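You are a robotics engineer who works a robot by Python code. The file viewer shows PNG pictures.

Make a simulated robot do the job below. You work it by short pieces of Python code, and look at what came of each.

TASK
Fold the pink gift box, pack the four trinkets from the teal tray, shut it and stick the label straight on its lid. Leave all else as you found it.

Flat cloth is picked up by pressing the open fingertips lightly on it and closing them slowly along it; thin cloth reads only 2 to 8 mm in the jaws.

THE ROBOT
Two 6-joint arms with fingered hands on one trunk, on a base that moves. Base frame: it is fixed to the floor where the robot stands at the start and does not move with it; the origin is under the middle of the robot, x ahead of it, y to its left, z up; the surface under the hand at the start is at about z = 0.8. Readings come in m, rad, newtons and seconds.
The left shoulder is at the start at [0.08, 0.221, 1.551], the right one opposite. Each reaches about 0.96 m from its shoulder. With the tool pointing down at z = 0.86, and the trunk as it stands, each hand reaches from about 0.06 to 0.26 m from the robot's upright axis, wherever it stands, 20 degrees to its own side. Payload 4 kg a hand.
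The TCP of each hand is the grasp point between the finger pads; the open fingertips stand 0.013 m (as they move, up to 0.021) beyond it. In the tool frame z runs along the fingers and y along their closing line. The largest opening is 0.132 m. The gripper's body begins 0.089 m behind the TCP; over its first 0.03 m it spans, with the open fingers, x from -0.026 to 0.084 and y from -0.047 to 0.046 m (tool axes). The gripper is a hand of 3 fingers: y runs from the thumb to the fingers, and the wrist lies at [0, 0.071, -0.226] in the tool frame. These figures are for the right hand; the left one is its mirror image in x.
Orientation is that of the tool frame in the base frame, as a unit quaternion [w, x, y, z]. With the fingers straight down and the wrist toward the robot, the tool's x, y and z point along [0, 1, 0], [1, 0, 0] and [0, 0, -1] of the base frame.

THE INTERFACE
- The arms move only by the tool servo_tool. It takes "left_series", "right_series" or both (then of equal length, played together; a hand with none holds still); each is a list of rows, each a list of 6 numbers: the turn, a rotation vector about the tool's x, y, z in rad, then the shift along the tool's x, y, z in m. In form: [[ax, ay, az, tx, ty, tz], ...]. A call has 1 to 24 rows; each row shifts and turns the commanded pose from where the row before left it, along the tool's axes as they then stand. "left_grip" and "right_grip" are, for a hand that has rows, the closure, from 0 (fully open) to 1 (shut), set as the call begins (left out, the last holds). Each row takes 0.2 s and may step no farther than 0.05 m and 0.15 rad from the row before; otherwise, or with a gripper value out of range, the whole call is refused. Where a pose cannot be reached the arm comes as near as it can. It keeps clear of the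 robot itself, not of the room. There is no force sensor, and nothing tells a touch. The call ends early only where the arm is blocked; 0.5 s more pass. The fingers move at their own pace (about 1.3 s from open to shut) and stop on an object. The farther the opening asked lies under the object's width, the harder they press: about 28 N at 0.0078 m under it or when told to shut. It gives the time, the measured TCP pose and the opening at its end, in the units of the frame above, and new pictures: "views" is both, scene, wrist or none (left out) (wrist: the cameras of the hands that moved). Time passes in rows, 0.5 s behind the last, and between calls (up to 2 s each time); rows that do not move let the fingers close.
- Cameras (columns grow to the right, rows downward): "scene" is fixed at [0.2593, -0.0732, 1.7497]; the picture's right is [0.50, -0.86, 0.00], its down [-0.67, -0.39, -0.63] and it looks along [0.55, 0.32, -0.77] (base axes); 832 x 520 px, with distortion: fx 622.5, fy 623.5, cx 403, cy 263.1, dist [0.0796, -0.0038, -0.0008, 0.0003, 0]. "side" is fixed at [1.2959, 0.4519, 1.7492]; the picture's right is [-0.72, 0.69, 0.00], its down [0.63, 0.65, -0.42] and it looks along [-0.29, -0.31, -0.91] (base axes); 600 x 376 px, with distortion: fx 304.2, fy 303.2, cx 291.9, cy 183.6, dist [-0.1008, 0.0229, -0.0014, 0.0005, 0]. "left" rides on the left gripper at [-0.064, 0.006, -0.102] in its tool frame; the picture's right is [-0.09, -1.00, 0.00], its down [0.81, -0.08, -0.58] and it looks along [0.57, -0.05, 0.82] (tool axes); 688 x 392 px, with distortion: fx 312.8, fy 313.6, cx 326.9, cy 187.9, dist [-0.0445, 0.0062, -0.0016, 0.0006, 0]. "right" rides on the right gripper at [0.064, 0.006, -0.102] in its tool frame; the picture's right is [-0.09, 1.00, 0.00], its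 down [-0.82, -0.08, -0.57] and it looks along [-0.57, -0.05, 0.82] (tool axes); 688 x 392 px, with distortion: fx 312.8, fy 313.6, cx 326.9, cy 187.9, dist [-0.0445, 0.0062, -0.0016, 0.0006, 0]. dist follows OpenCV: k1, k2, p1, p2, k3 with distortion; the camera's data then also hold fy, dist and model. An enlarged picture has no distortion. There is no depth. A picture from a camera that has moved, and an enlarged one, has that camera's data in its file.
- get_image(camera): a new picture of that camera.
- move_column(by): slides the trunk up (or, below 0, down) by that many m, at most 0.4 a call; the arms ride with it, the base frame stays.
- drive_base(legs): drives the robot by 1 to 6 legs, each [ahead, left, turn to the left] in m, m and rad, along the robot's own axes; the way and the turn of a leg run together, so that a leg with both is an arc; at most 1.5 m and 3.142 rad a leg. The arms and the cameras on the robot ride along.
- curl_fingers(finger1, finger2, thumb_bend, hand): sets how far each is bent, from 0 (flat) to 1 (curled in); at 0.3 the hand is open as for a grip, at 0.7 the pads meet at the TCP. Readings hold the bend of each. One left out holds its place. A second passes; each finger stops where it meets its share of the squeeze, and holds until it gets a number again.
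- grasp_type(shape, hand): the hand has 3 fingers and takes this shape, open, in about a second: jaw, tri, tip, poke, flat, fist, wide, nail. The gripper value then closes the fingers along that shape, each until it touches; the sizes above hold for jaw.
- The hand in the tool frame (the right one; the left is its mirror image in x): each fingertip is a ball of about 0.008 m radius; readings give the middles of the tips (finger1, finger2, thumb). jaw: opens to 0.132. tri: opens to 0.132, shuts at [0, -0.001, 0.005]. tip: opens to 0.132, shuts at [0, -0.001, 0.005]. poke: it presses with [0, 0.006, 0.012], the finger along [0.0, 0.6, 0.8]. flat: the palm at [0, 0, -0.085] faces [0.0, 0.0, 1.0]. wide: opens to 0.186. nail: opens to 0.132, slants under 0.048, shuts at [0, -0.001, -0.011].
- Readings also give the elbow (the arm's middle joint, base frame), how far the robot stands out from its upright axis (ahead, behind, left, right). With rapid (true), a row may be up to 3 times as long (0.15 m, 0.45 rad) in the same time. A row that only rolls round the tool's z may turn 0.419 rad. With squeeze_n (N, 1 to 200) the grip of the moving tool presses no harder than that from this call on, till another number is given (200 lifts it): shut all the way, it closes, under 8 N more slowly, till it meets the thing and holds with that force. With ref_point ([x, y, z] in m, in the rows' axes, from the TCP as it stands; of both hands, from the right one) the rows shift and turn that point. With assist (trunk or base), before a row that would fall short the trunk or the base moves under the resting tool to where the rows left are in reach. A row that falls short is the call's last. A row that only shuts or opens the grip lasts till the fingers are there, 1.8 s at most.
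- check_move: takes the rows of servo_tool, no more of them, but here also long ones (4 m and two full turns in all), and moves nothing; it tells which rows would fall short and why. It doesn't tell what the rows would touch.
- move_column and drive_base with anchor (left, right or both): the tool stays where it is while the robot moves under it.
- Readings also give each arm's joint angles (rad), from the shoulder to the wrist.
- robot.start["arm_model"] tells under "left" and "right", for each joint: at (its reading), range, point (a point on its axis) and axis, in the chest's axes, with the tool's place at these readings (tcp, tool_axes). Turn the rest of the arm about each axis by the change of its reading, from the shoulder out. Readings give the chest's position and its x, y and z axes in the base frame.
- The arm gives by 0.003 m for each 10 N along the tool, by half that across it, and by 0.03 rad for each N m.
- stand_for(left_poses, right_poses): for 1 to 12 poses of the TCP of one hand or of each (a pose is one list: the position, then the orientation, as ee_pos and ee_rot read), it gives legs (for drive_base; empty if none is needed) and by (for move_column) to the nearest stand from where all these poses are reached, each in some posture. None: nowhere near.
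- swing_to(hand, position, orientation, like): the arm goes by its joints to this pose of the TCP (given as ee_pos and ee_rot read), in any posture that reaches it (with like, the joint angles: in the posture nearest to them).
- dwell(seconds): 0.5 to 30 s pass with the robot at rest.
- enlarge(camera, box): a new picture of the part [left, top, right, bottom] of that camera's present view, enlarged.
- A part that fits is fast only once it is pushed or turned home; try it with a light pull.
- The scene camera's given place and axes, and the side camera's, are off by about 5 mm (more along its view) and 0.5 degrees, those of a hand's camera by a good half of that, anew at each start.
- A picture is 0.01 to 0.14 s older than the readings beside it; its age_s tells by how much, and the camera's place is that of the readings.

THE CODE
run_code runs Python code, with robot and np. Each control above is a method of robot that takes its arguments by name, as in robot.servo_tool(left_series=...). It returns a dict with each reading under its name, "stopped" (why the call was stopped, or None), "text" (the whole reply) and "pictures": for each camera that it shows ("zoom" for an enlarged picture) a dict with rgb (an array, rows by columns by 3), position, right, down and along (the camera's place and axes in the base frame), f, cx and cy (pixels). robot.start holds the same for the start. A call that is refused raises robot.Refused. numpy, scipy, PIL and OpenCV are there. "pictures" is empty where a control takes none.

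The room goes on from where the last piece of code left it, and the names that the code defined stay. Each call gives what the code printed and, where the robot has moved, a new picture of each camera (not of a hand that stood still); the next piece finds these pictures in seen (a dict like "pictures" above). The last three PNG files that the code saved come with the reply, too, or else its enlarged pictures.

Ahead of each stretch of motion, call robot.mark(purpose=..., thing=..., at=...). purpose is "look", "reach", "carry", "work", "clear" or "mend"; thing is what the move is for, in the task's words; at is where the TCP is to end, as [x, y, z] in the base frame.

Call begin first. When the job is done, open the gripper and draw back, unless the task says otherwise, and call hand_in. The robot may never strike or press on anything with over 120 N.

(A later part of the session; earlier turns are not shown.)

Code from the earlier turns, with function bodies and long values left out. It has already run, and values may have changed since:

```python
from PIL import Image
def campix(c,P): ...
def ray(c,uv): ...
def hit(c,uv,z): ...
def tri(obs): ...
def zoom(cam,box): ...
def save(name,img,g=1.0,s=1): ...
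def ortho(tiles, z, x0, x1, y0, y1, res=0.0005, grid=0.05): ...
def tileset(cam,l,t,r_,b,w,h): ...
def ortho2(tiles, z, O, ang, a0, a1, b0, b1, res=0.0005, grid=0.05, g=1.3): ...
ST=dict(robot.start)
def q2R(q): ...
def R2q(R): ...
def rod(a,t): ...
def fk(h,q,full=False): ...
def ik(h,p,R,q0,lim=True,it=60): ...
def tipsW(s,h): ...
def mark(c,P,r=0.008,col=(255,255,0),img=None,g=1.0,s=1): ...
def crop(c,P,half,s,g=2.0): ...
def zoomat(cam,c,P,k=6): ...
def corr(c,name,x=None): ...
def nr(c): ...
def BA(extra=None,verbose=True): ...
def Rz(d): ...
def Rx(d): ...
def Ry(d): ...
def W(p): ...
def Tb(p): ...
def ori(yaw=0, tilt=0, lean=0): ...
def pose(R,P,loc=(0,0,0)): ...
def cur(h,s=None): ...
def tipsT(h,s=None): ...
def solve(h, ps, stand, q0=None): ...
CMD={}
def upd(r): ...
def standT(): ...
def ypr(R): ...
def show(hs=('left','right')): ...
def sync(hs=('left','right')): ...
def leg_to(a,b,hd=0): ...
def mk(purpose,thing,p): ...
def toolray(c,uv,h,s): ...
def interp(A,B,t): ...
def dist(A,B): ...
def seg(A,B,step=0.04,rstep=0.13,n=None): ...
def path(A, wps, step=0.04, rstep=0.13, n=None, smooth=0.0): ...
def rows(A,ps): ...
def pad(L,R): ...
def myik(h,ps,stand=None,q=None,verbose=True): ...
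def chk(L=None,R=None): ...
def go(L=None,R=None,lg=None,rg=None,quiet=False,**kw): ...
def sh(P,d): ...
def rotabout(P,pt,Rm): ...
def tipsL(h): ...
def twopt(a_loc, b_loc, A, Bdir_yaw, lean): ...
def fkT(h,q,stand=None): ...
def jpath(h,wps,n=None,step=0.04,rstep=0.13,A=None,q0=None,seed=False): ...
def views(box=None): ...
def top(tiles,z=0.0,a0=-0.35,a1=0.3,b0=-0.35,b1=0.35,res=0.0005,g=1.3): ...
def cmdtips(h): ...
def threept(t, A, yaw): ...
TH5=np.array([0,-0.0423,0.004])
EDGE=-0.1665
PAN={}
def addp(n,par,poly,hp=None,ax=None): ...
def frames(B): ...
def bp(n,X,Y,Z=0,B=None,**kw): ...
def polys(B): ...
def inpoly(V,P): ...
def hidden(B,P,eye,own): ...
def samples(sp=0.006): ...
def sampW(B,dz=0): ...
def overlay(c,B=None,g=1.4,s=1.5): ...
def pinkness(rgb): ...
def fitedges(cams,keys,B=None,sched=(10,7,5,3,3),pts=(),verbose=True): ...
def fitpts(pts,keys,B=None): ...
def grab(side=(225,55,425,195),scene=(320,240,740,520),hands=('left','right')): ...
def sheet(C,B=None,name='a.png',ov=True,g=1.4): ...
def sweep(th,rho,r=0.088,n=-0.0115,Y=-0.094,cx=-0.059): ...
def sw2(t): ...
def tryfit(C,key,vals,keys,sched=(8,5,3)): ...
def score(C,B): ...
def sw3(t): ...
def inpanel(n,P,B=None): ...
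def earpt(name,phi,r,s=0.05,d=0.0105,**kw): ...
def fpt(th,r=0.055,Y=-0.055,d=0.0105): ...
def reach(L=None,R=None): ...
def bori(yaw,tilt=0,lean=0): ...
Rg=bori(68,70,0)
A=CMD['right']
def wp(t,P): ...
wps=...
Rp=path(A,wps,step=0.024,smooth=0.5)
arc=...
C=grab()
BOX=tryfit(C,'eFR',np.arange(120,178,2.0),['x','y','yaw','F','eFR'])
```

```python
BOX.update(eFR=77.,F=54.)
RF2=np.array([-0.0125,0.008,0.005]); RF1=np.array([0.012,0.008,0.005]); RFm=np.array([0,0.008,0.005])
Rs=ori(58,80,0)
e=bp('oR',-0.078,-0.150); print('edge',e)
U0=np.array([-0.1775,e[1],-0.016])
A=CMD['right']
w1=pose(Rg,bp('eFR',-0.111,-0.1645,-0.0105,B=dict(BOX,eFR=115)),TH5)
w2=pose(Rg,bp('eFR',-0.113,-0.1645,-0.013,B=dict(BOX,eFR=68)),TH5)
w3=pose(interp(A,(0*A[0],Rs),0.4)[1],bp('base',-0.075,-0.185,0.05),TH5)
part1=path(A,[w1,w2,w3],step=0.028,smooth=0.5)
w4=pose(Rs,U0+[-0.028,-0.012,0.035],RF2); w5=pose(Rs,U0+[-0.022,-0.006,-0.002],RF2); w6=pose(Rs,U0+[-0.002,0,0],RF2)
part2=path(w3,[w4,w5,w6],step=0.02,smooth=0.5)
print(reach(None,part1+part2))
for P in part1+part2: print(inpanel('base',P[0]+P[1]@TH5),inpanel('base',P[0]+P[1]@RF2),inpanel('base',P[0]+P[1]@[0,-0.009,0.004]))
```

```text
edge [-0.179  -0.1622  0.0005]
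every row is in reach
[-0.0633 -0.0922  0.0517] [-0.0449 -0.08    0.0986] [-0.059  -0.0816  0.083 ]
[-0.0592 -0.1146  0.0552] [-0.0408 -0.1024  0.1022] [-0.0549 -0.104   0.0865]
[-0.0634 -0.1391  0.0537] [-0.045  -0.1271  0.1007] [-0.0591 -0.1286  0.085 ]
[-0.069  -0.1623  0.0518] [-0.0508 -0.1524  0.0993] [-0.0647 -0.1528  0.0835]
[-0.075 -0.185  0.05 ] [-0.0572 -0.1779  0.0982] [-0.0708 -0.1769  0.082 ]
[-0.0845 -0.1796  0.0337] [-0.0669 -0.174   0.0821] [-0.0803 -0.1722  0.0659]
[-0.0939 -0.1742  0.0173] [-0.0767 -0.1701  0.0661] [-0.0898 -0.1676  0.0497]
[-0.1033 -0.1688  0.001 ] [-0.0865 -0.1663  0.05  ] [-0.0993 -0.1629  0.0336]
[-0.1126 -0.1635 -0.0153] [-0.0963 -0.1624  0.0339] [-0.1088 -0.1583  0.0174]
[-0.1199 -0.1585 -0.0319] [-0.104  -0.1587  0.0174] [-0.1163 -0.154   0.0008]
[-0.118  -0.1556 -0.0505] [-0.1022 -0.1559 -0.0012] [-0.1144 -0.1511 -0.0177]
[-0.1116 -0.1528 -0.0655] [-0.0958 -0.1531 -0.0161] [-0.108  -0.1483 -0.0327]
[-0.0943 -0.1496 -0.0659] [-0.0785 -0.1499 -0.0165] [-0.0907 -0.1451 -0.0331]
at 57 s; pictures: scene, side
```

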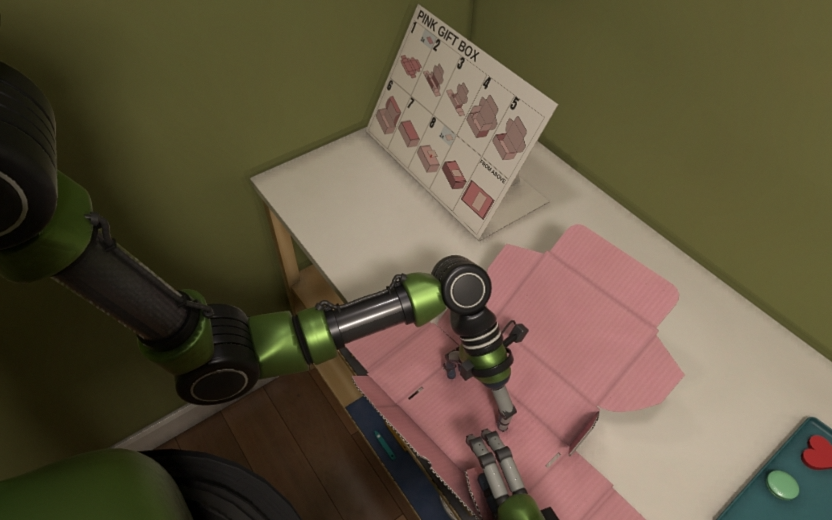

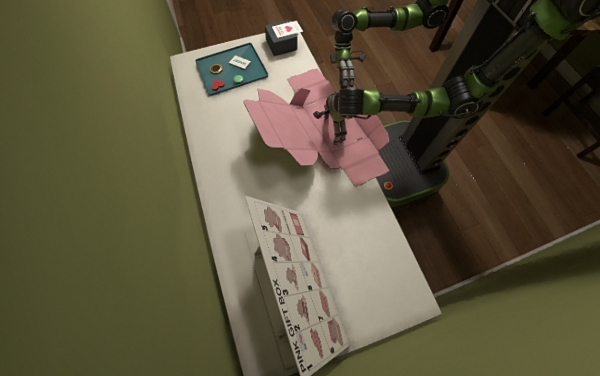

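```python
mk('clear','right front ear of the pink gift box',part1[-1][0])
go(None,part1,quiet=True)
mk('reach','right side wall of the pink gift box',part2[-1][0])
go(None,part2,rg=0.99,squeeze_n=8)
print(ST['right_fingertips'],ST['right_bend'])
C=grab(side=(250,50,410,170))
BOX=tryfit(C,'eFR',np.arange(60,95,2.0),['x','y','yaw','F','eFR','B','eBR','oR']); sheet(C)
zq=corr(zoom('right',[230,60,450,260]),'right')
im=overlay(zq,g=2,s=2); im=mark(zq,[W([EDGE,b,-0.0015]) for b in np.arange(-0.2,-0.1,0.004)],r=0.0002,img=im,s=2); Image.fromarray(im).save('b.png')
```

```text
NOTE ["right joints allow a turn about the tool's z of: [0.524, -1.222]"]
NOTE ["right joints allow a turn about the tool's z of: [1.396, -0.873]"]
right [-0.1942 -0.1594 -0.0217] yaw,tilt,lean [58.2 80.2 -0. ] gap 0.0101  err(mm) [-0.7  1.5  1.3] rot [ 0.2 -0.1  0.2]
   tips [[-0.2002, -0.147, -0.0082], [-0.1799, -0.1592, -0.0091], [-0.1933, -0.1579, -0.0347]] q [ 0.494 -0.267  1.497  0.74  -1.269 -1.749]
t 61.7 stand [-0.604 -0.002  0.608  0.451] stopped None
[[0.0117, 0.0146, 0.005], [-0.012, 0.0137, 0.0055], [0.0001, -0.0125, 0.0039]] [0.66, 0.66, 0.68]
{'x': -0.118, 'y': -0.0026, 'yaw': 8.2, 'F': 50.9, 'eFR': 79.2, 'B': 37.3, 'eBR': 76.8, 'oR': 0.7} n [702, 566, 228, 112] med 0.7
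at 62 s; pictures: scene, right, side, a.png, b.png
```

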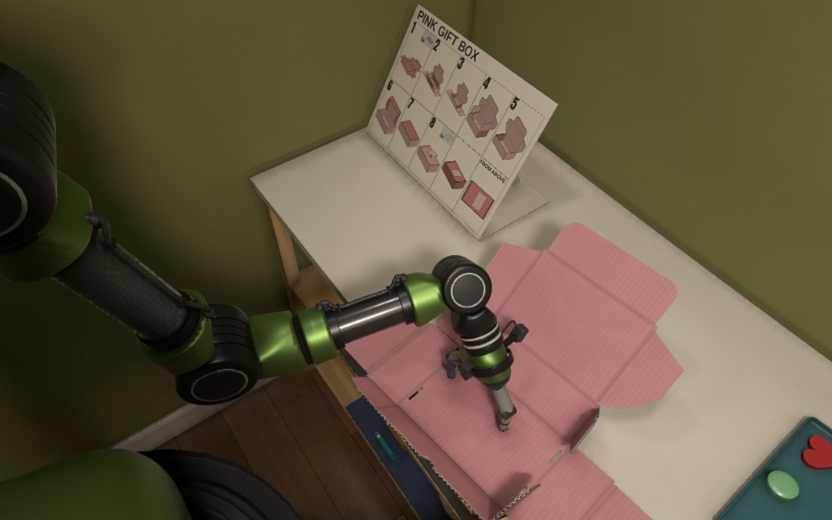

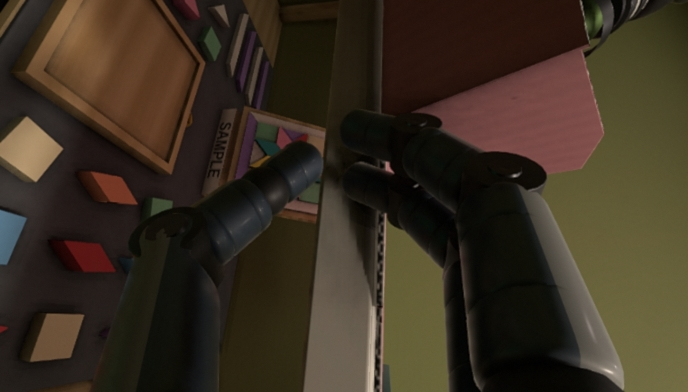

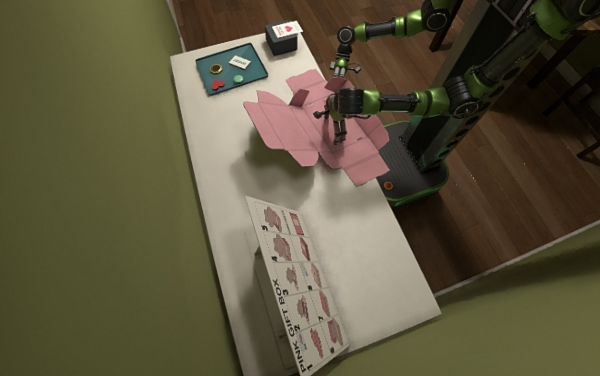

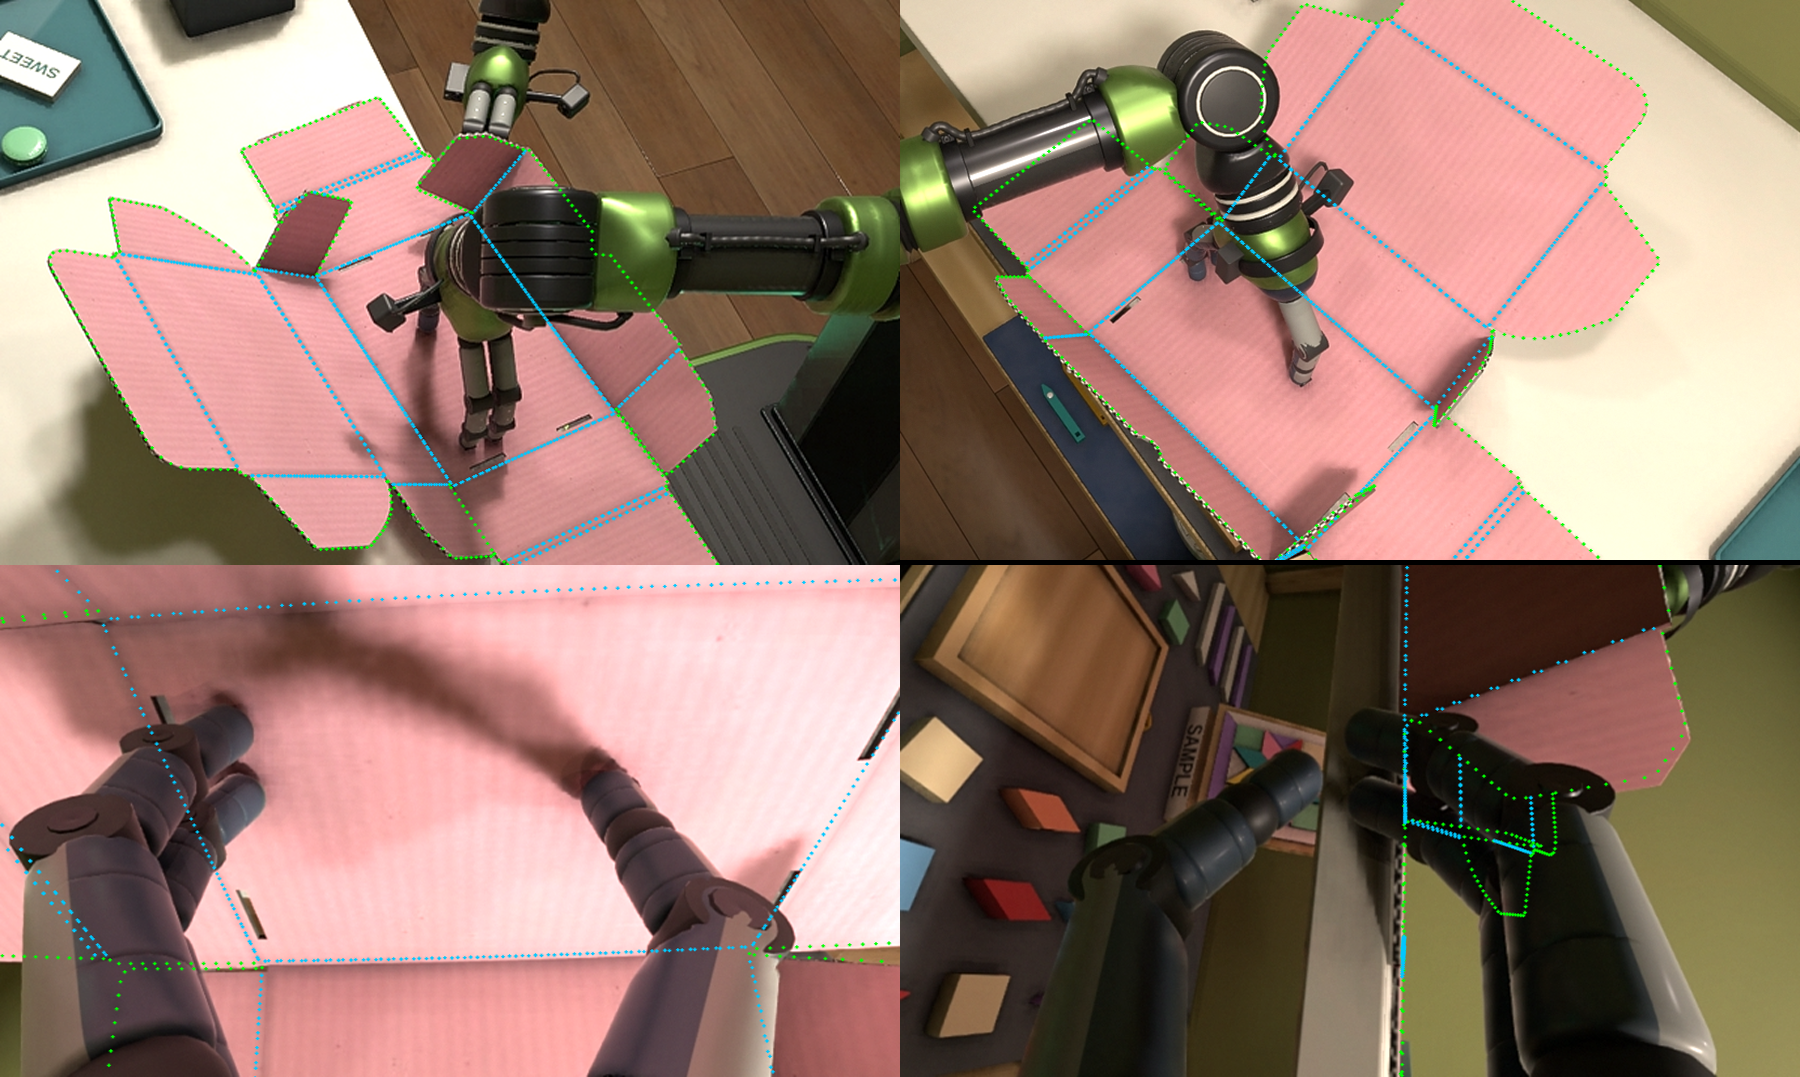

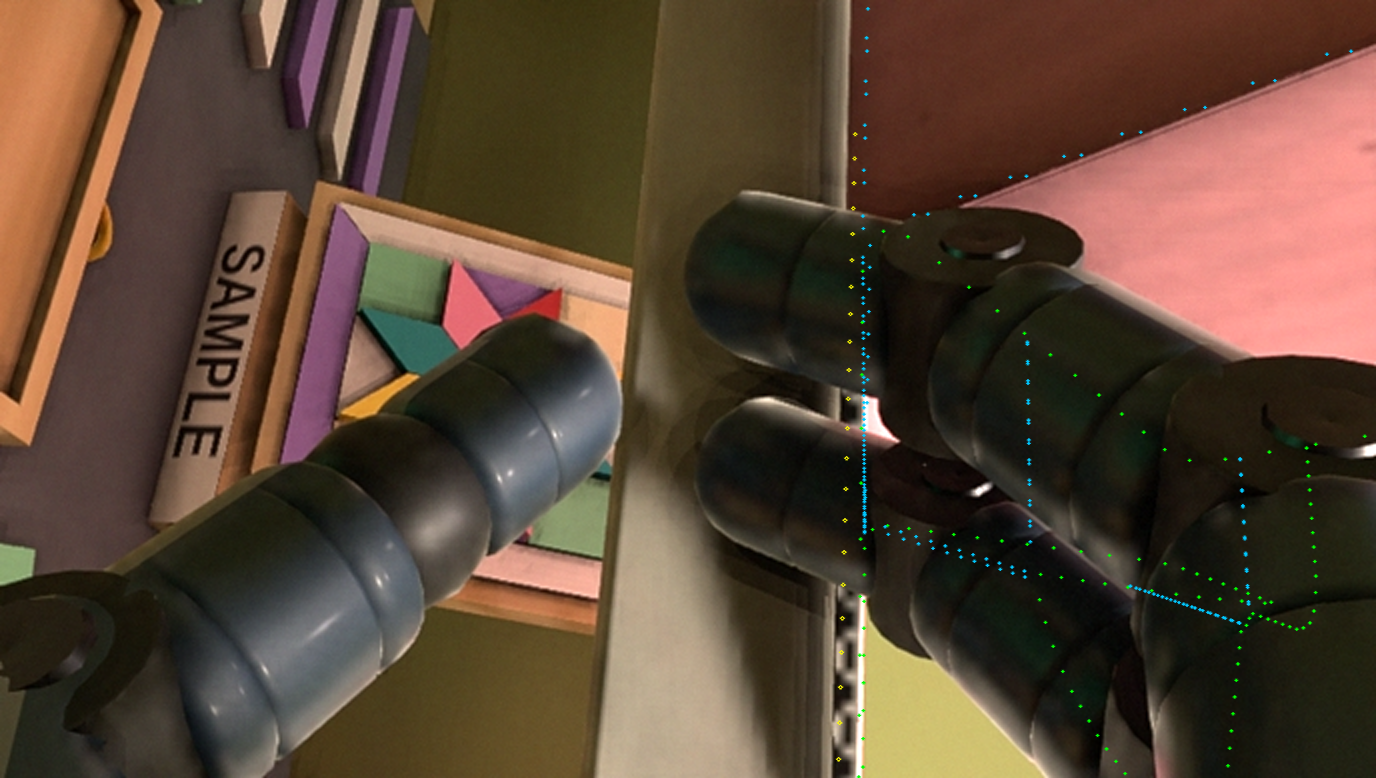

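```python
BOX['oR']=0.
pp=[(-0.1785,-0.1595,-0.0175),(-0.1760,-0.1595,-0.015),(-0.1760,-0.1595,-0.006),(-0.1760,-0.1595,0.004),(-0.1745,-0.160,0.013),(-0.168,-0.1605,0.023),(-0.161,-0.161,0.036)]
Rp=[pose(Rs,p,RF2) for p in pp]
mk('work','right side wall of the pink gift box',Rp[-1][0])
print(reach(None,Rp))
go(None,Rp,rg=1.0,squeeze_n=200)
print(ST['right_fingertips'],ST['right_bend'])
C=grab(side=(250,50,410,170))
BOX=tryfit(C,'oR',np.arange(0,85,2.0),['x','y','yaw','F','eFR','B','eBR','oR','iR']); sheet(C); print(inpanel('oR',tipsT('right')))
```

```text
every row is in reach
NOTE ["right joints allow a turn about the tool's z of: [1.222, -1.047]"]
right [-0.1767 -0.1584  0.0284] yaw,tilt,lean [58.2 80.   0.1] gap 0.0  err(mm) [-1.7  1.4 -0.6] rot [0.  0.1 0.2]
   tips [[-0.1852, -0.1494, 0.0302], [-0.1675, -0.1664, 0.0217], [-0.1764, -0.1578, 0.0308]] q [ 0.456 -0.279  1.67   0.712 -1.365 -1.607]
t 64.0 stand [-0.604 -0.002  0.607  0.451] stopped None
[[0.012, 0.0023, 0.0028], [-0.012, -0.0069, -0.0008], [0.0001, 0.0025, 0.0002]] [0.73, 0.77, 0.74]
{'x': -0.1127, 'y': -0.0039, 'yaw': 10.7, 'F': 51.1, 'eFR': 78.9, 'B': 37.2, 'eBR': 76.7, 'oR': 82.9, 'iR': 0.6} n [642, 609, 253, 216] med 0.82
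[[-0.0983 -0.1492 -0.0089]
 [-0.0841 -0.1432 -0.0298]
 [-0.0912 -0.151  -0.0186]]
at 64 s; pictures: scene, right, side, a.png
```

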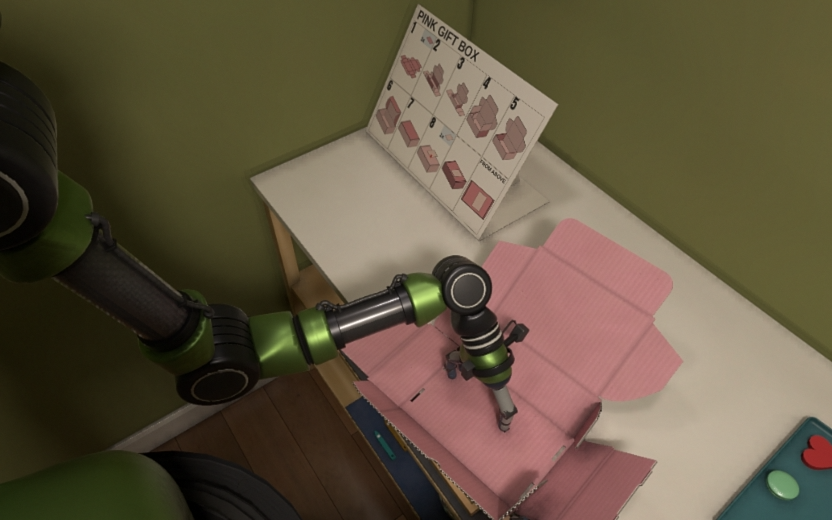

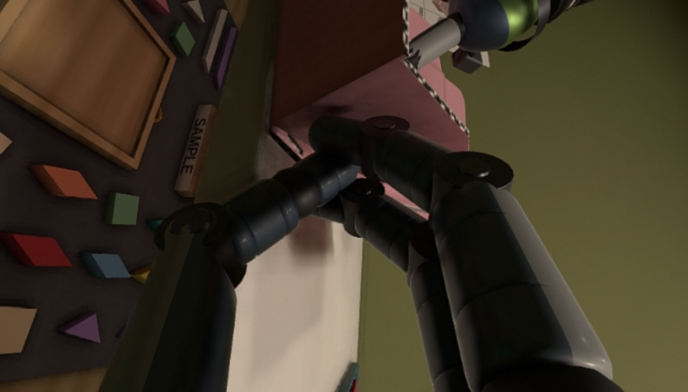

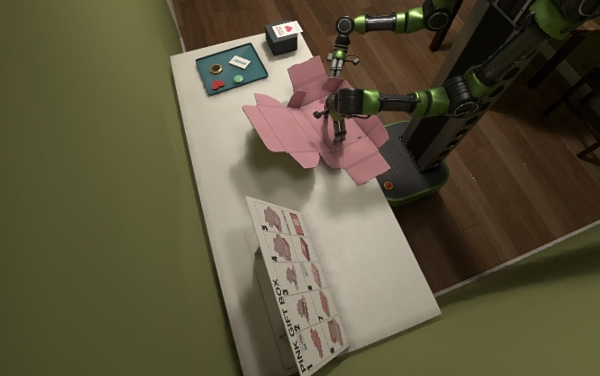

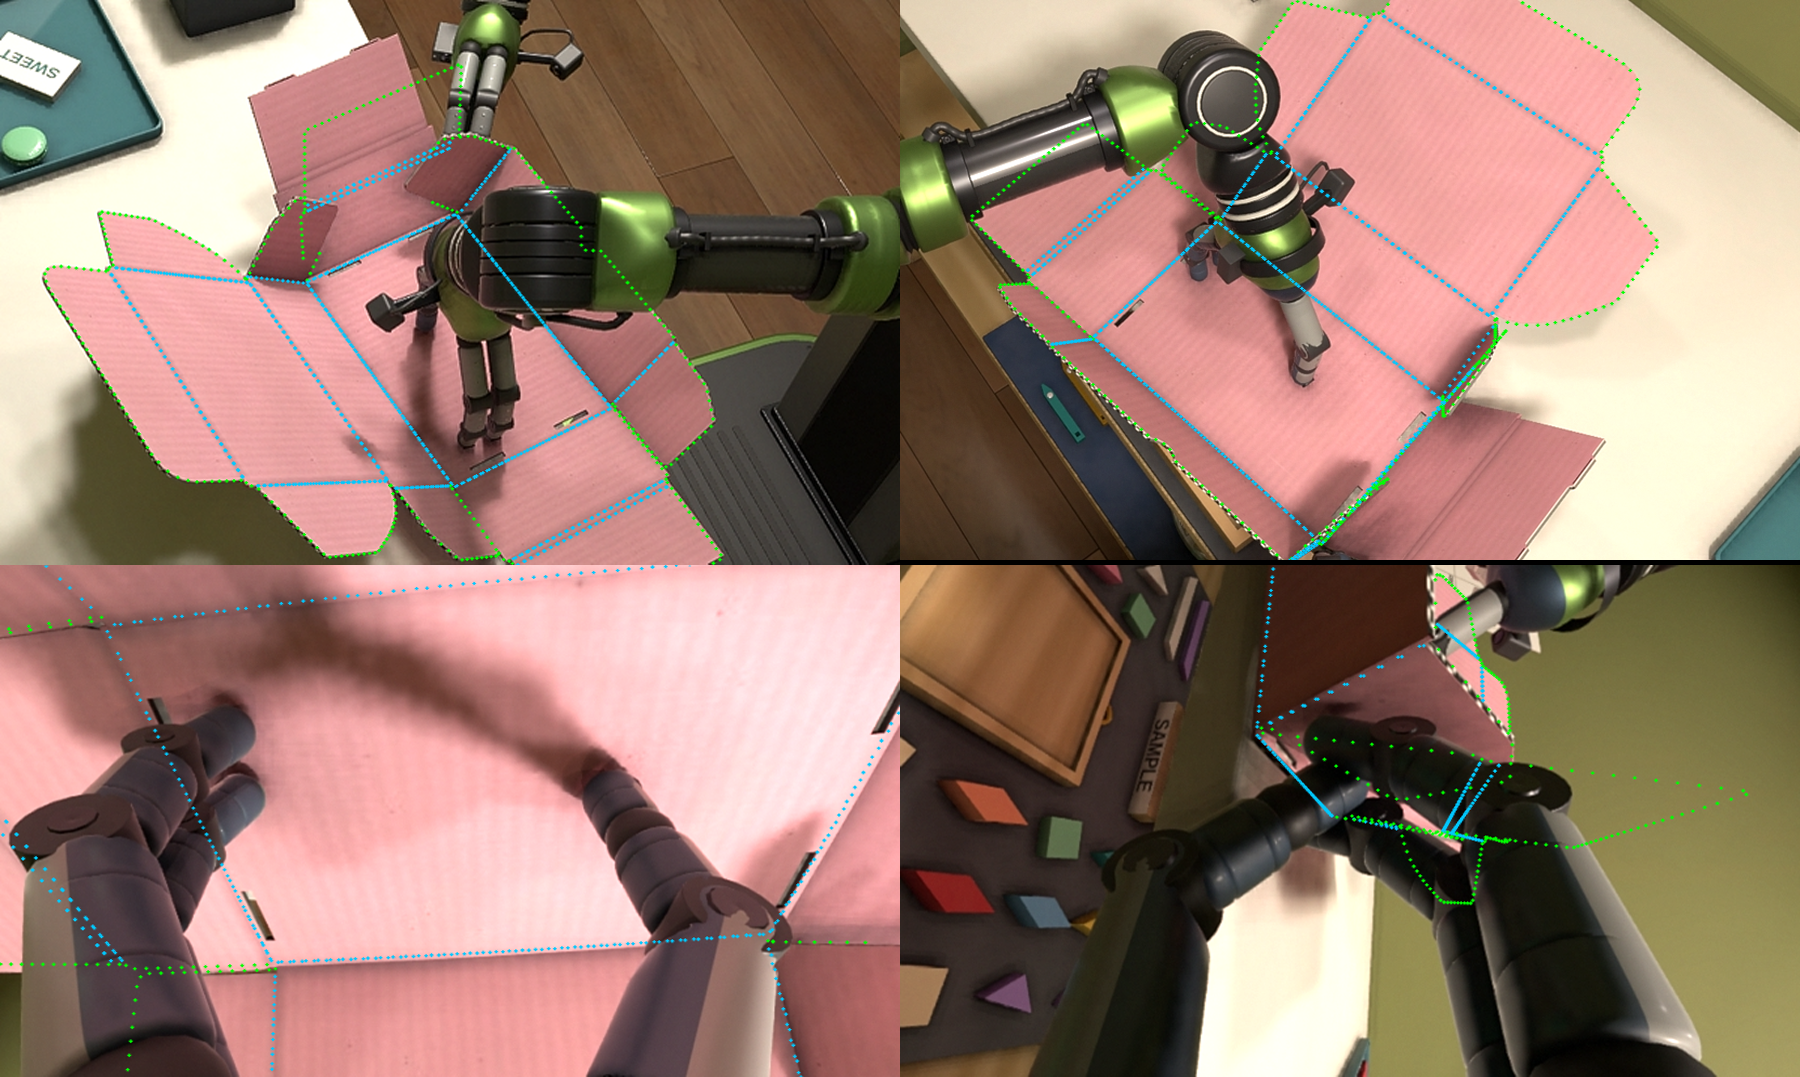

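```python
BOX.update(iR=0.,oR=35.)
sS=832/900
BOX=fitpts([(C['scene'],((1605-900)*sS,440*sS),'iR',0.071,-0.274),(C['side'],(249*600/900,97*600/900),'iR',0.071,-0.274),(C['side'],(402*600/900,37*600/900),'iR',-0.071,-0.274)],['oR'])
BOX=fitedges(list(C.values()),['x','y','yaw','F','eFR','B','eBR','oR','iR','roll','pitch','z'],sched=(5,3,3)); sheet(C); print(inpanel('oR',tipsT('right'))); show()
```

```text
{'oR': 47.1} res mm [-0.5 -0.2 -0.2 -0.3 -3.7 -2.3]
{'x': -0.1124, 'y': -0.004, 'yaw': 10.8, 'F': 50.6, 'eFR': 79.3, 'B': 37.3, 'eBR': 76.8, 'oR': 48.7, 'iR': -2.2, 'roll': 0.0, 'pitch': -0.2, 'z': 0.001} n [714, 641, 248, 223] med 0.66
[[-0.0989 -0.1474  0.0101]
 [-0.0847 -0.1543 -0.0105]
 [-0.0919 -0.1544  0.0031]]
left [-0.0948  0.0332  0.0133] yaw,tilt,lean [90.1  0.3 -0.4] gap 0.102  err(mm) [ 3.6 -0.8  6.8] rot [-0.2 -0.4  0.1]
   tips [[-0.0824, 0.0914, 0.0092], [-0.107, 0.0909, 0.0088], [-0.095, -0.0268, 0.0099]] q [-0.272  0.169  1.497  0.665 -1.47   1.836]
right [-0.1767 -0.1584  0.0284] yaw,tilt,lean [58.2 80.   0.1] gap 0.0  err(mm) [-1.7  1.4 -0.6] rot [0.  0.1 0.2]
   tips [[-0.1852, -0.1494, 0.0302], [-0.1675, -0.1664, 0.0217], [-0.1764, -0.1578, 0.0308]] q [ 0.456 -0.279  1.67   0.712 -1.365 -1.607]
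t 64.0 stand [-0.604 -0.002  0.607  0.451] stopped None
at 64 s; pictures: a.png
```

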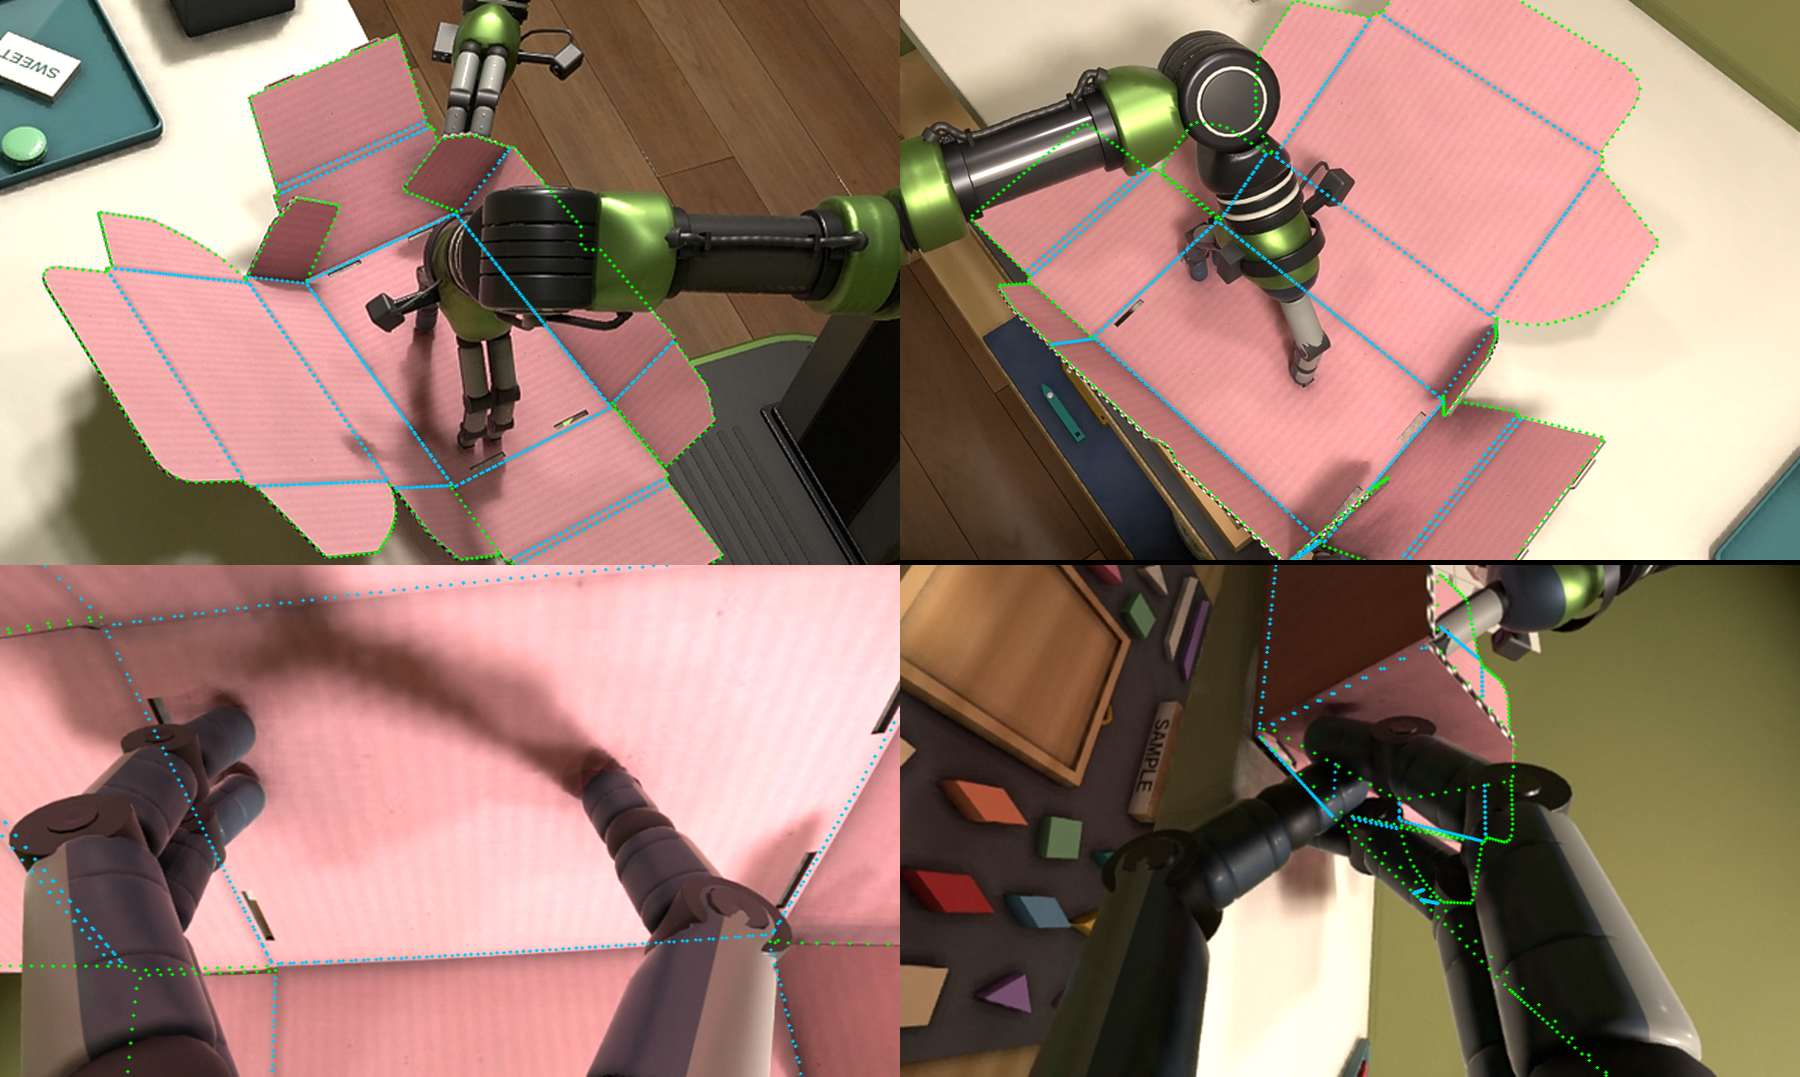

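```python
print(BOX)
show()
C=grab()
sheet(C)
```

```text
{'x': np.float64(-0.11241684757044218), 'y': np.float64(-0.004015415064513696), 'z': np.float64(0.001046449847700111), 'yaw': np.float64(10.826596460077457), 'pitch': np.float64(-0.21469866357137768), 'roll': np.float64(0.040738133064027335), 'F': np.float64(50.61128343437608), 'B': np.float64(37.3248363194882), 'lid': 0.0, 'tuck': 0.0, 'eFL': 0.0, 'eBL': 0.0, 'flL': 0.0, 'oL': 0.0, 'sL': 0.0, 'iL': 0.0, 'eFR': np.float64(79.3357230861128), 'eBR': np.float64(76.8231065925855), 'flR': 0.0, 'oR': np.float64(48.71022105783015), 'sR': 0.0, 'iR': np.float64(-2.2276172911344765)}
left [-0.0948  0.0332  0.0133] yaw,tilt,lean [90.1  0.3 -0.4] gap 0.102  err(mm) [ 3.6 -0.8  6.8] rot [-0.2 -0.4  0.1]
   tips [[-0.0824, 0.0914, 0.0092], [-0.107, 0.0909, 0.0088], [-0.095, -0.0268, 0.0099]] q [-0.272  0.169  1.497  0.665 -1.47   1.836]
right [-0.1767 -0.1584  0.0284] yaw,tilt,lean [58.2 80.   0.1] gap 0.0  err(mm) [-1.7  1.4 -0.6] rot [0.  0.1 0.2]
   tips [[-0.1852, -0.1494, 0.0302], [-0.1675, -0.1664, 0.0217], [-0.1764, -0.1578, 0.0308]] q [ 0.456 -0.279  1.67   0.712 -1.365 -1.607]
t 64.0 stand [-0.604 -0.002  0.607  0.451] stopped None
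at 64 s; pictures: a.png
```

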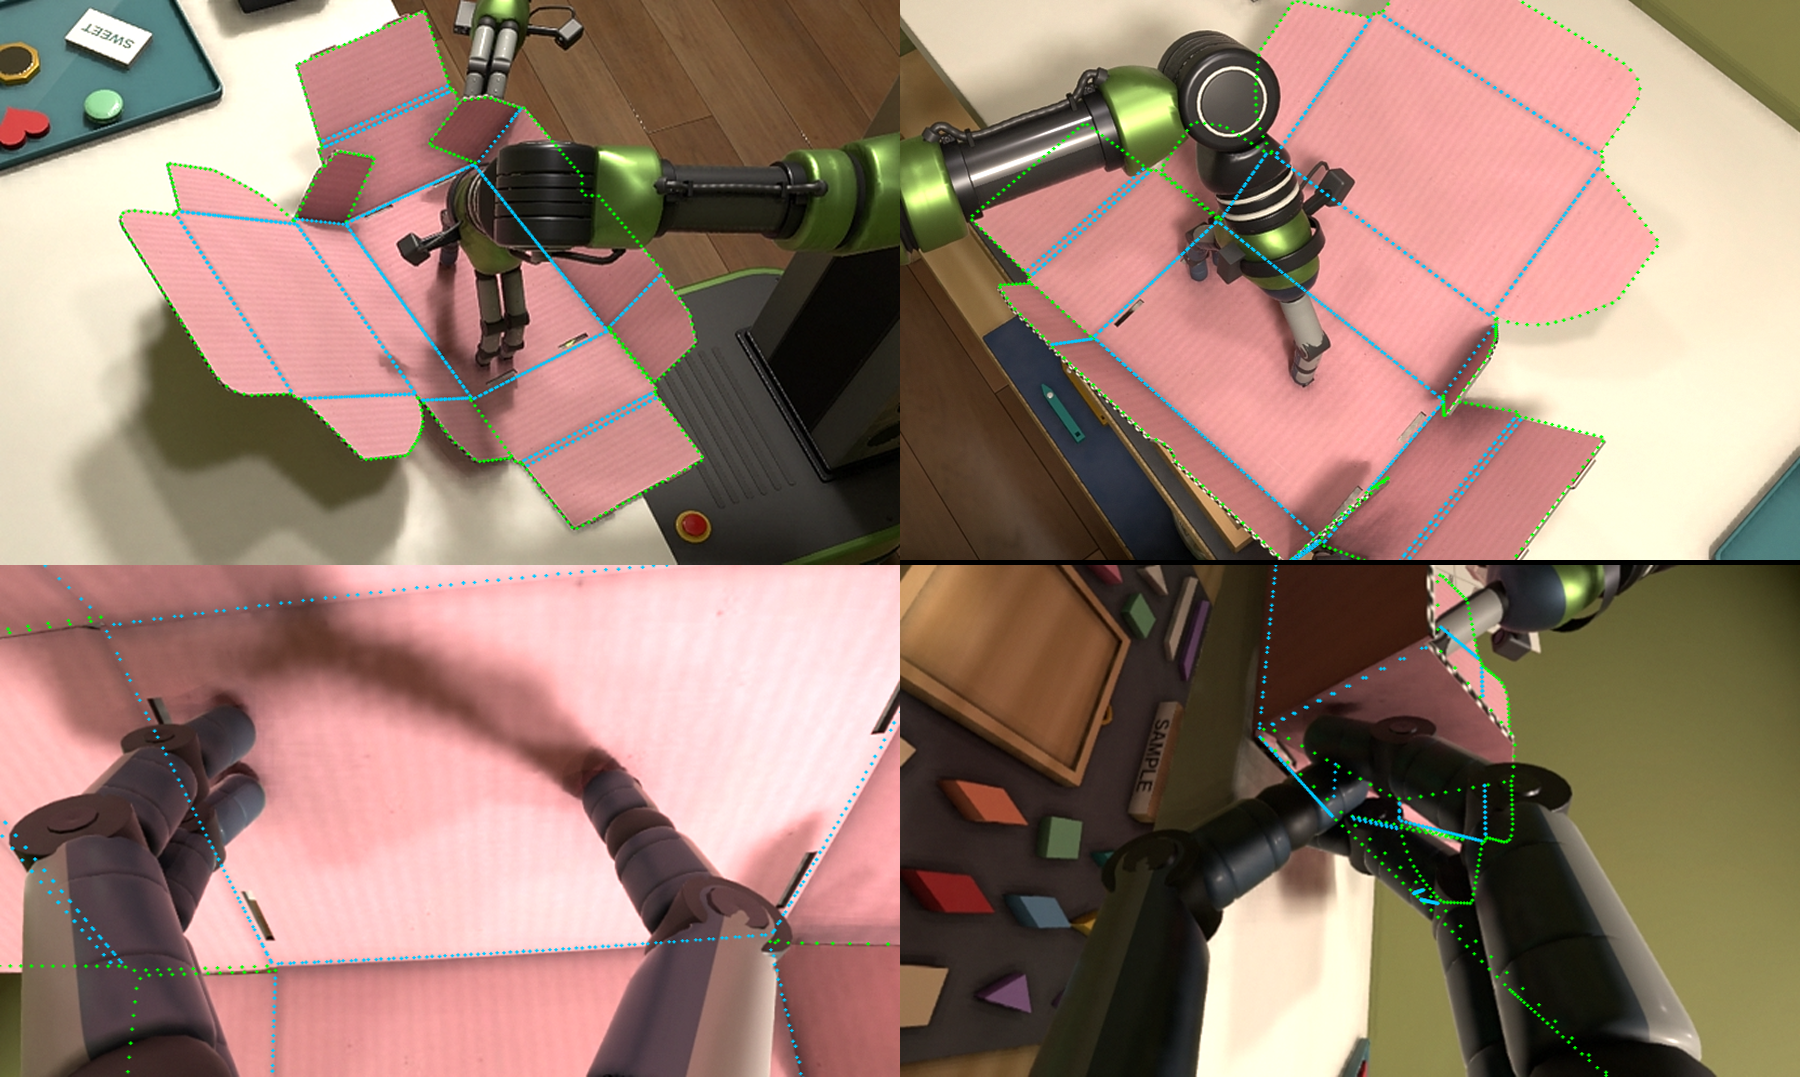

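```python
def digit(ty,tz,angd):
    d=np.array([np.sin(np.radians(angd)),np.cos(np.radians(angd))]); tip=np.array([ty,tz]); D=tip-0.0243*d; b0=np.array([0.025,-0.095])
    v=D-b0; L_=min(np.linalg.norm(v),0.0889); u=v/np.linalg.norm(v); a_=(0.055**2-0.034**2+L_**2)/(2*L_); h_=np.sqrt(max(0.055**2-a_**2,0))
    return b0,b0+a_*u+h_*np.array([u[1],-u[0]]),D,tip
def handmodel(h,g,gt=None):
    sx=1 if h=='right' else -1; S=[];N=[]
    gt=g if gt is None else gt
    for nm,x,sy,gg in(('f1',0.012*sx,1,g),('f2',-0.012*sx,1,g),('th',0,-1,gt)):
        J=digit(0.074-0.066*gg+(0.001 if sy<0 else 0),0.005 if sy>0 else 0.004,9.5-27*gg)
        for k,(r0,r1,part) in enumerate(((0.012,0.011,'prox'),(0.0105,0.0095,'mid'),(0.009,0.008,'dist'))):
            for t in np.linspace(0,1,7):
                p=J[k]*(1-t)+J[k+1]*t; S.append([x,sy*p[0],p[1],r0*(1-t)+r1*t]); N.append(nm+('tip' if k==2 and t==1 else part))
    for y in(-0.02,0,0.02):
        for z in(-0.112,-0.13): S.append([0,y,z,0.028]); N.append('palm')
    for t in np.linspace(0,1,5): S.append([0,0.071*t,-0.15-0.076*t,0.038+0.012*t]); N.append('wrist')
    S.append([0.07*sx,0.006,-0.116,0.02]); N.append('cam'); S.append([0.045*sx,0.006,-0.13,0.012]); N.append('cam'); S.append([-0.032*sx,0.0,-0.125,0.013]); N.append('box')
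    return np.array(S),np.array(N)
def handT(h,P,g,gt=None):
    S,N=handmodel(h,g,gt); return P[0]+S[:,:3]@P[1].T,S[:,3],N
def pdist(n,Q,T):
    t,R=T[n]; q=(Q-t)@R; q[:,2]+=0.0008; poly=PAN[n]['poly'][:,:2]
    a=poly; b=np.roll(poly,-1,0); e=b-a; w=q[:,None,:2]-a[None]
    u=np.clip((w*e).sum(2)/(e*e).sum(1),0,1); d2=np.linalg.norm(w-u[...,None]*e,axis=2).min(1)
    cr=((a[None,:,1]>q[:,None,1])!=(b[None,:,1]>q[:,None,1]))&(q[:,None,0]<a[None,:,0]+e[None,:,0]*(q[:,None,1]-a[None,:,1])/(e[None,:,1]+1e-12))
    d2[cr.sum(1)%2==1]=0
    return np.hypot(d2,q[:,2])-0.0008,q
def clear(h,P,g,B=None,lim=0.012,gt=None,skip=(),**kw):
    B=dict(B or BOX); B.update(kw); T=frames(B); Q,r,N=handT(h,P,g,gt); out={}
    for n in PAN:
        if n in skip: continue
        d,q=pdist(n,Q,T); d=d-r; i=d.argmin()
        if d[i]<lim: out[n]='%s %.1f'%(N[i],d[i]*1000)
    dz=Q[:,2]+0.002; da=np.maximum(EDGE-Q[:,0],0); d=np.hypot(np.maximum(dz,0),da)-r; i=d.argmin()
    if d[i]<lim: out['table']='%s %.1f'%(N[i],d[i]*1000)
    return out
def hh(PL_,gL,PR_,gR):
    a,ra,na=handT('left',PL_,gL); b,rb,nb=handT('right',PR_,gR); d=np.linalg.norm(a[:,None]-b[None],axis=2)-ra[:,None]-rb[None]; i,j=np.unravel_index(d.argmin(),d.shape)
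    return '%s/%s %.0f'%(na[i],nb[j],d[i,j]*1000)
def pushed(h,P,g,key,names,hi,lo,B=None,gt=None,**kw):
    # angle at which the panel, coming down from hi, first touches the hand
    B=dict(B or BOX); B.update(kw); Q,r,N=handT(h,P,g,gt)
    for a in np.arange(hi,lo,-0.5):
        B[key]=a; T=frames(B)
        for n in names:
            d,q=pdist(n,Q,T); d=d-r; i=d.argmin()
            if d[i]<0: return a,n,str(N[i]),np.round(q[i],3).tolist()
    return None
def tipl(h,g,which):
    S,N=handmodel(h,g); return S[list(N).index(which+'tip'),:3]
BOX.update(z=0.0005,pitch=0,roll=0,iR=0)
F2=tipl('right',0.9,'f2'); print(F2)
p0=CMD['right'][0]+CMD['right'][1]@F2
print(inpanel('base',p0), pushed('right',cur('right'),0.9,'oR',['oR','sR','iR'],130,0))
def sidept(th,X,r,side='R',off=-0.0096): return bp('o'+side,X,(0.1175+r)*(1 if side=='L' else -1),off,**{'o'+side:th})
wps=[pose(bori(54,78),sidept(66,-0.080,0.050),F2),pose(bori(68,76),sidept(74,-0.074,0.054),F2),pose(bori(84,73),sidept(84,-0.067,0.056),F2),pose(bori(88,68),sidept(97,-0.055,0.056),F2),pose(bori(90,62),sidept(111,-0.047,0.056),F2)]
Rp=path(CMD['right'],wps,step=0.014,rstep=0.11,smooth=0.5)
for P in Rp:
    c=pushed('right',P,0.9,'oR',['oR','sR','iR'],130,0); print(np.round(P[0],3),c,clear('right',P,0.9,oR=c[0],skip=('oR',),lim=0.008),hh(CMD['left'],0.25,P,0.9))
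print(clear('left',cur('left'),0.22,oR=112,lim=0.03))
chk(R=Rp)
```

```text
[-0.012   0.0146  0.005 ]
[-0.0768 -0.1439  0.042 ] (np.float64(70.0), 'oR', 'f2tip', [-0.078, -0.166, -0.009])
[-0.177 -0.163  0.029] (np.float64(66.5), 'oR', 'f2tip', [-0.079, -0.168, -0.008]) {'eFR': 'f1tip 5.2'} thprox/f2tip 130
[-0.176 -0.164  0.031] (np.float64(68.5), 'oR', 'f2tip', [-0.078, -0.169, -0.009]) {'eFR': 'f1tip 6.0'} thprox/f2tip 129
[-0.174 -0.163  0.034] (np.float64(71.5), 'oR', 'f2tip', [-0.076, -0.17, -0.008]) {'eFR': 'f1tip 5.6'} thprox/f2tip 125
[-0.171 -0.162  0.037] (np.float64(75.0), 'oR', 'f2tip', [-0.073, -0.172, -0.009]) {'eFR': 'f1tip 4.8', 'table': 'thprox 3.7'} thprox/f2tip 122
[-0.169 -0.16   0.039] (np.float64(78.5), 'oR', 'f2tip', [-0.071, -0.172, -0.009]) {'eFR': 'f1tip 3.5', 'table': 'thprox -0.6'} thprox/f2tip 118
[-0.166 -0.157  0.041] (np.float64(82.0), 'oR', 'f2tip', [-0.068, -0.173, -0.009]) {'eFR': 'f1tip 2.2', 'table': 'thprox 0.8'} thprox/f2tip 114
[-0.161 -0.152  0.043] (np.float64(88.5), 'oR', 'f2tip', [-0.063, -0.173, -0.008]) {'eFR': 'f2tip -4.6', 'table': 'thprox 5.2'} thprox/f2tip 105
[-0.154 -0.141  0.045] (np.float64(99.5), 'oR', 'f1tip', [-0.078, -0.173, -0.008]) {'eFR': 'f2dist -7.8'} thprox/f2tip 92
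[-0.148 -0.13   0.045] (np.float64(111.0), 'oR', 'f1tip', [-0.071, -0.173, -0.009]) {'eFR': 'f1mid -9.9'} thprox/f2tip 78
{'base': 'f2tip 0.1', 'B': 'f1tip 22.0', 'oL': 'f2tip 16.4', 'table': 'f2tip 2.6'}
right 9 rows; ik err 0.0000 margin,row,joint (np.float64(0.27), 8, 4) max dq 0.08 q end [ 0.18  0.09  1.52  0.36 -1.74 -1.89]
right_series max step 0.013 turn 0.100
every row is in reach
at 64 s; pictures: scene, side
```

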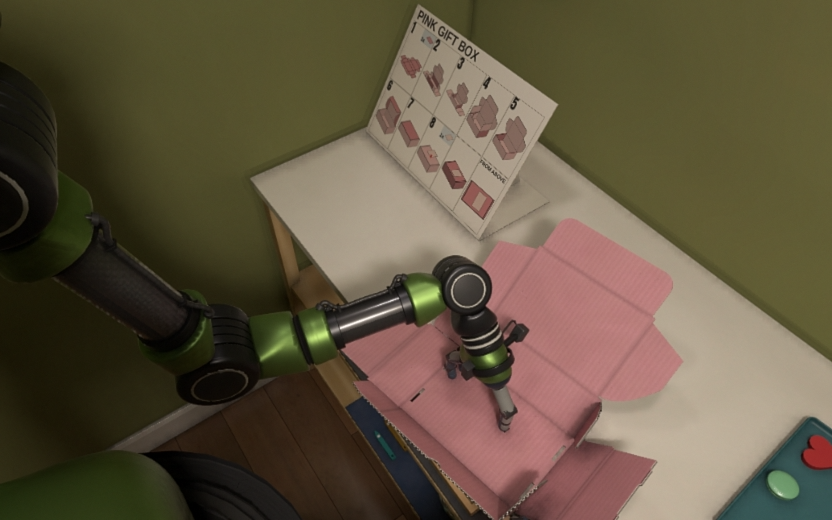

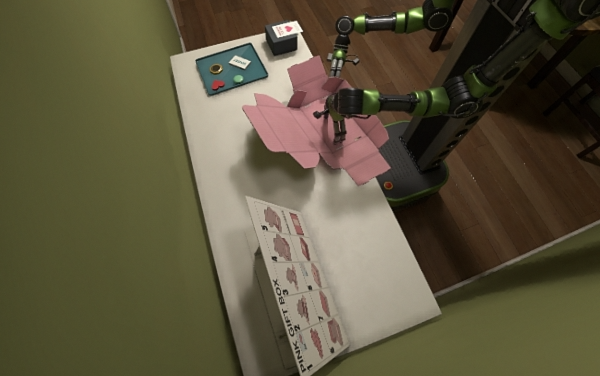

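```python
wps=[pose(bori(54,75),sidept(66,-0.080,0.051),F2),pose(bori(68,69),sidept(72,-0.073,0.056),F2),pose(bori(84,64),sidept(79,-0.063,0.058),F2),pose(bori(89,62),sidept(88,-0.046,0.058),F2),pose(bori(90,60),sidept(99,-0.040,0.058),F2),pose(bori(90,58),sidept(111,-0.038,0.058),F2)]
Rp=path(CMD['right'],wps,step=0.014,rstep=0.11,smooth=0.5)
for P in Rp:
    c=pushed('right',P,0.9,'oR',['oR','sR','iR'],130,0); print(np.round(P[0],3),c,clear('right',P,0.9,oR=c[0],skip=('oR','eFR'),lim=0.008))
myik('right',Rp)
mk('work','right side wall of the pink gift box',Rp[-1][0])
go(R=Rp,rg=0.9)
BOX['oR']=111
C=grab(); sheet(C)
```

```text
[-0.177 -0.164  0.03 ] (np.float64(66.5), 'oR', 'f2tip', [-0.079, -0.168, -0.009]) {}
[-0.176 -0.166  0.032] (np.float64(67.5), 'oR', 'f2tip', [-0.078, -0.17, -0.009]) {}
[-0.174 -0.166  0.035] (np.float64(69.5), 'oR', 'f2tip', [-0.075, -0.172, -0.008]) {}
[-0.17  -0.166  0.038] (np.float64(72.0), 'oR', 'f2tip', [-0.073, -0.173, -0.009]) {}
[-0.167 -0.165  0.041] (np.float64(74.5), 'oR', 'f2tip', [-0.069, -0.174, -0.008]) {'table': 'thprox 7.6'}
[-0.162 -0.163  0.043] (np.float64(77.0), 'oR', 'f2tip', [-0.065, -0.175, -0.008]) {}
[-0.156 -0.16   0.045] (np.float64(81.5), 'oR', 'f1tip', [-0.083, -0.175, -0.007]) {}
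[-0.146 -0.153  0.046] (np.float64(88.0), 'oR', 'f1tip', [-0.072, -0.175, -0.009]) {}
[-0.14  -0.141  0.048] (np.float64(98.0), 'oR', 'f1tip', [-0.065, -0.175, -0.009]) {}
[-0.14  -0.128  0.047] (np.float64(111.0), 'oR', 'f1tip', [-0.062, -0.175, -0.009]) {}
right 10 rows; ik err 0.0000 margin,row,joint (np.float64(0.25), 7, 4) max dq 0.08 q end [ 0.14  0.1   1.55  0.3  -1.74 -1.86]
NOTE ["right joints allow a turn about the tool's z of: [0.349, -1.047]"]
right [-0.1392 -0.127   0.0474] yaw,tilt,lean [101.1  58.3   0.2] gap 0.0131  err(mm) [0.4 1.3 0.1] rot [0.3 0.2 0.3]
   tips [[-0.1532, -0.1173, 0.0576], [-0.13, -0.1121, 0.0561], [-0.1385, -0.1313, 0.0316]] q [ 0.141  0.093  1.562  0.304 -1.752 -1.859]
t 67.9 stand [-0.604 -0.001  0.608  0.451] stopped None
at 68 s; pictures: scene, right, side, a.png
```

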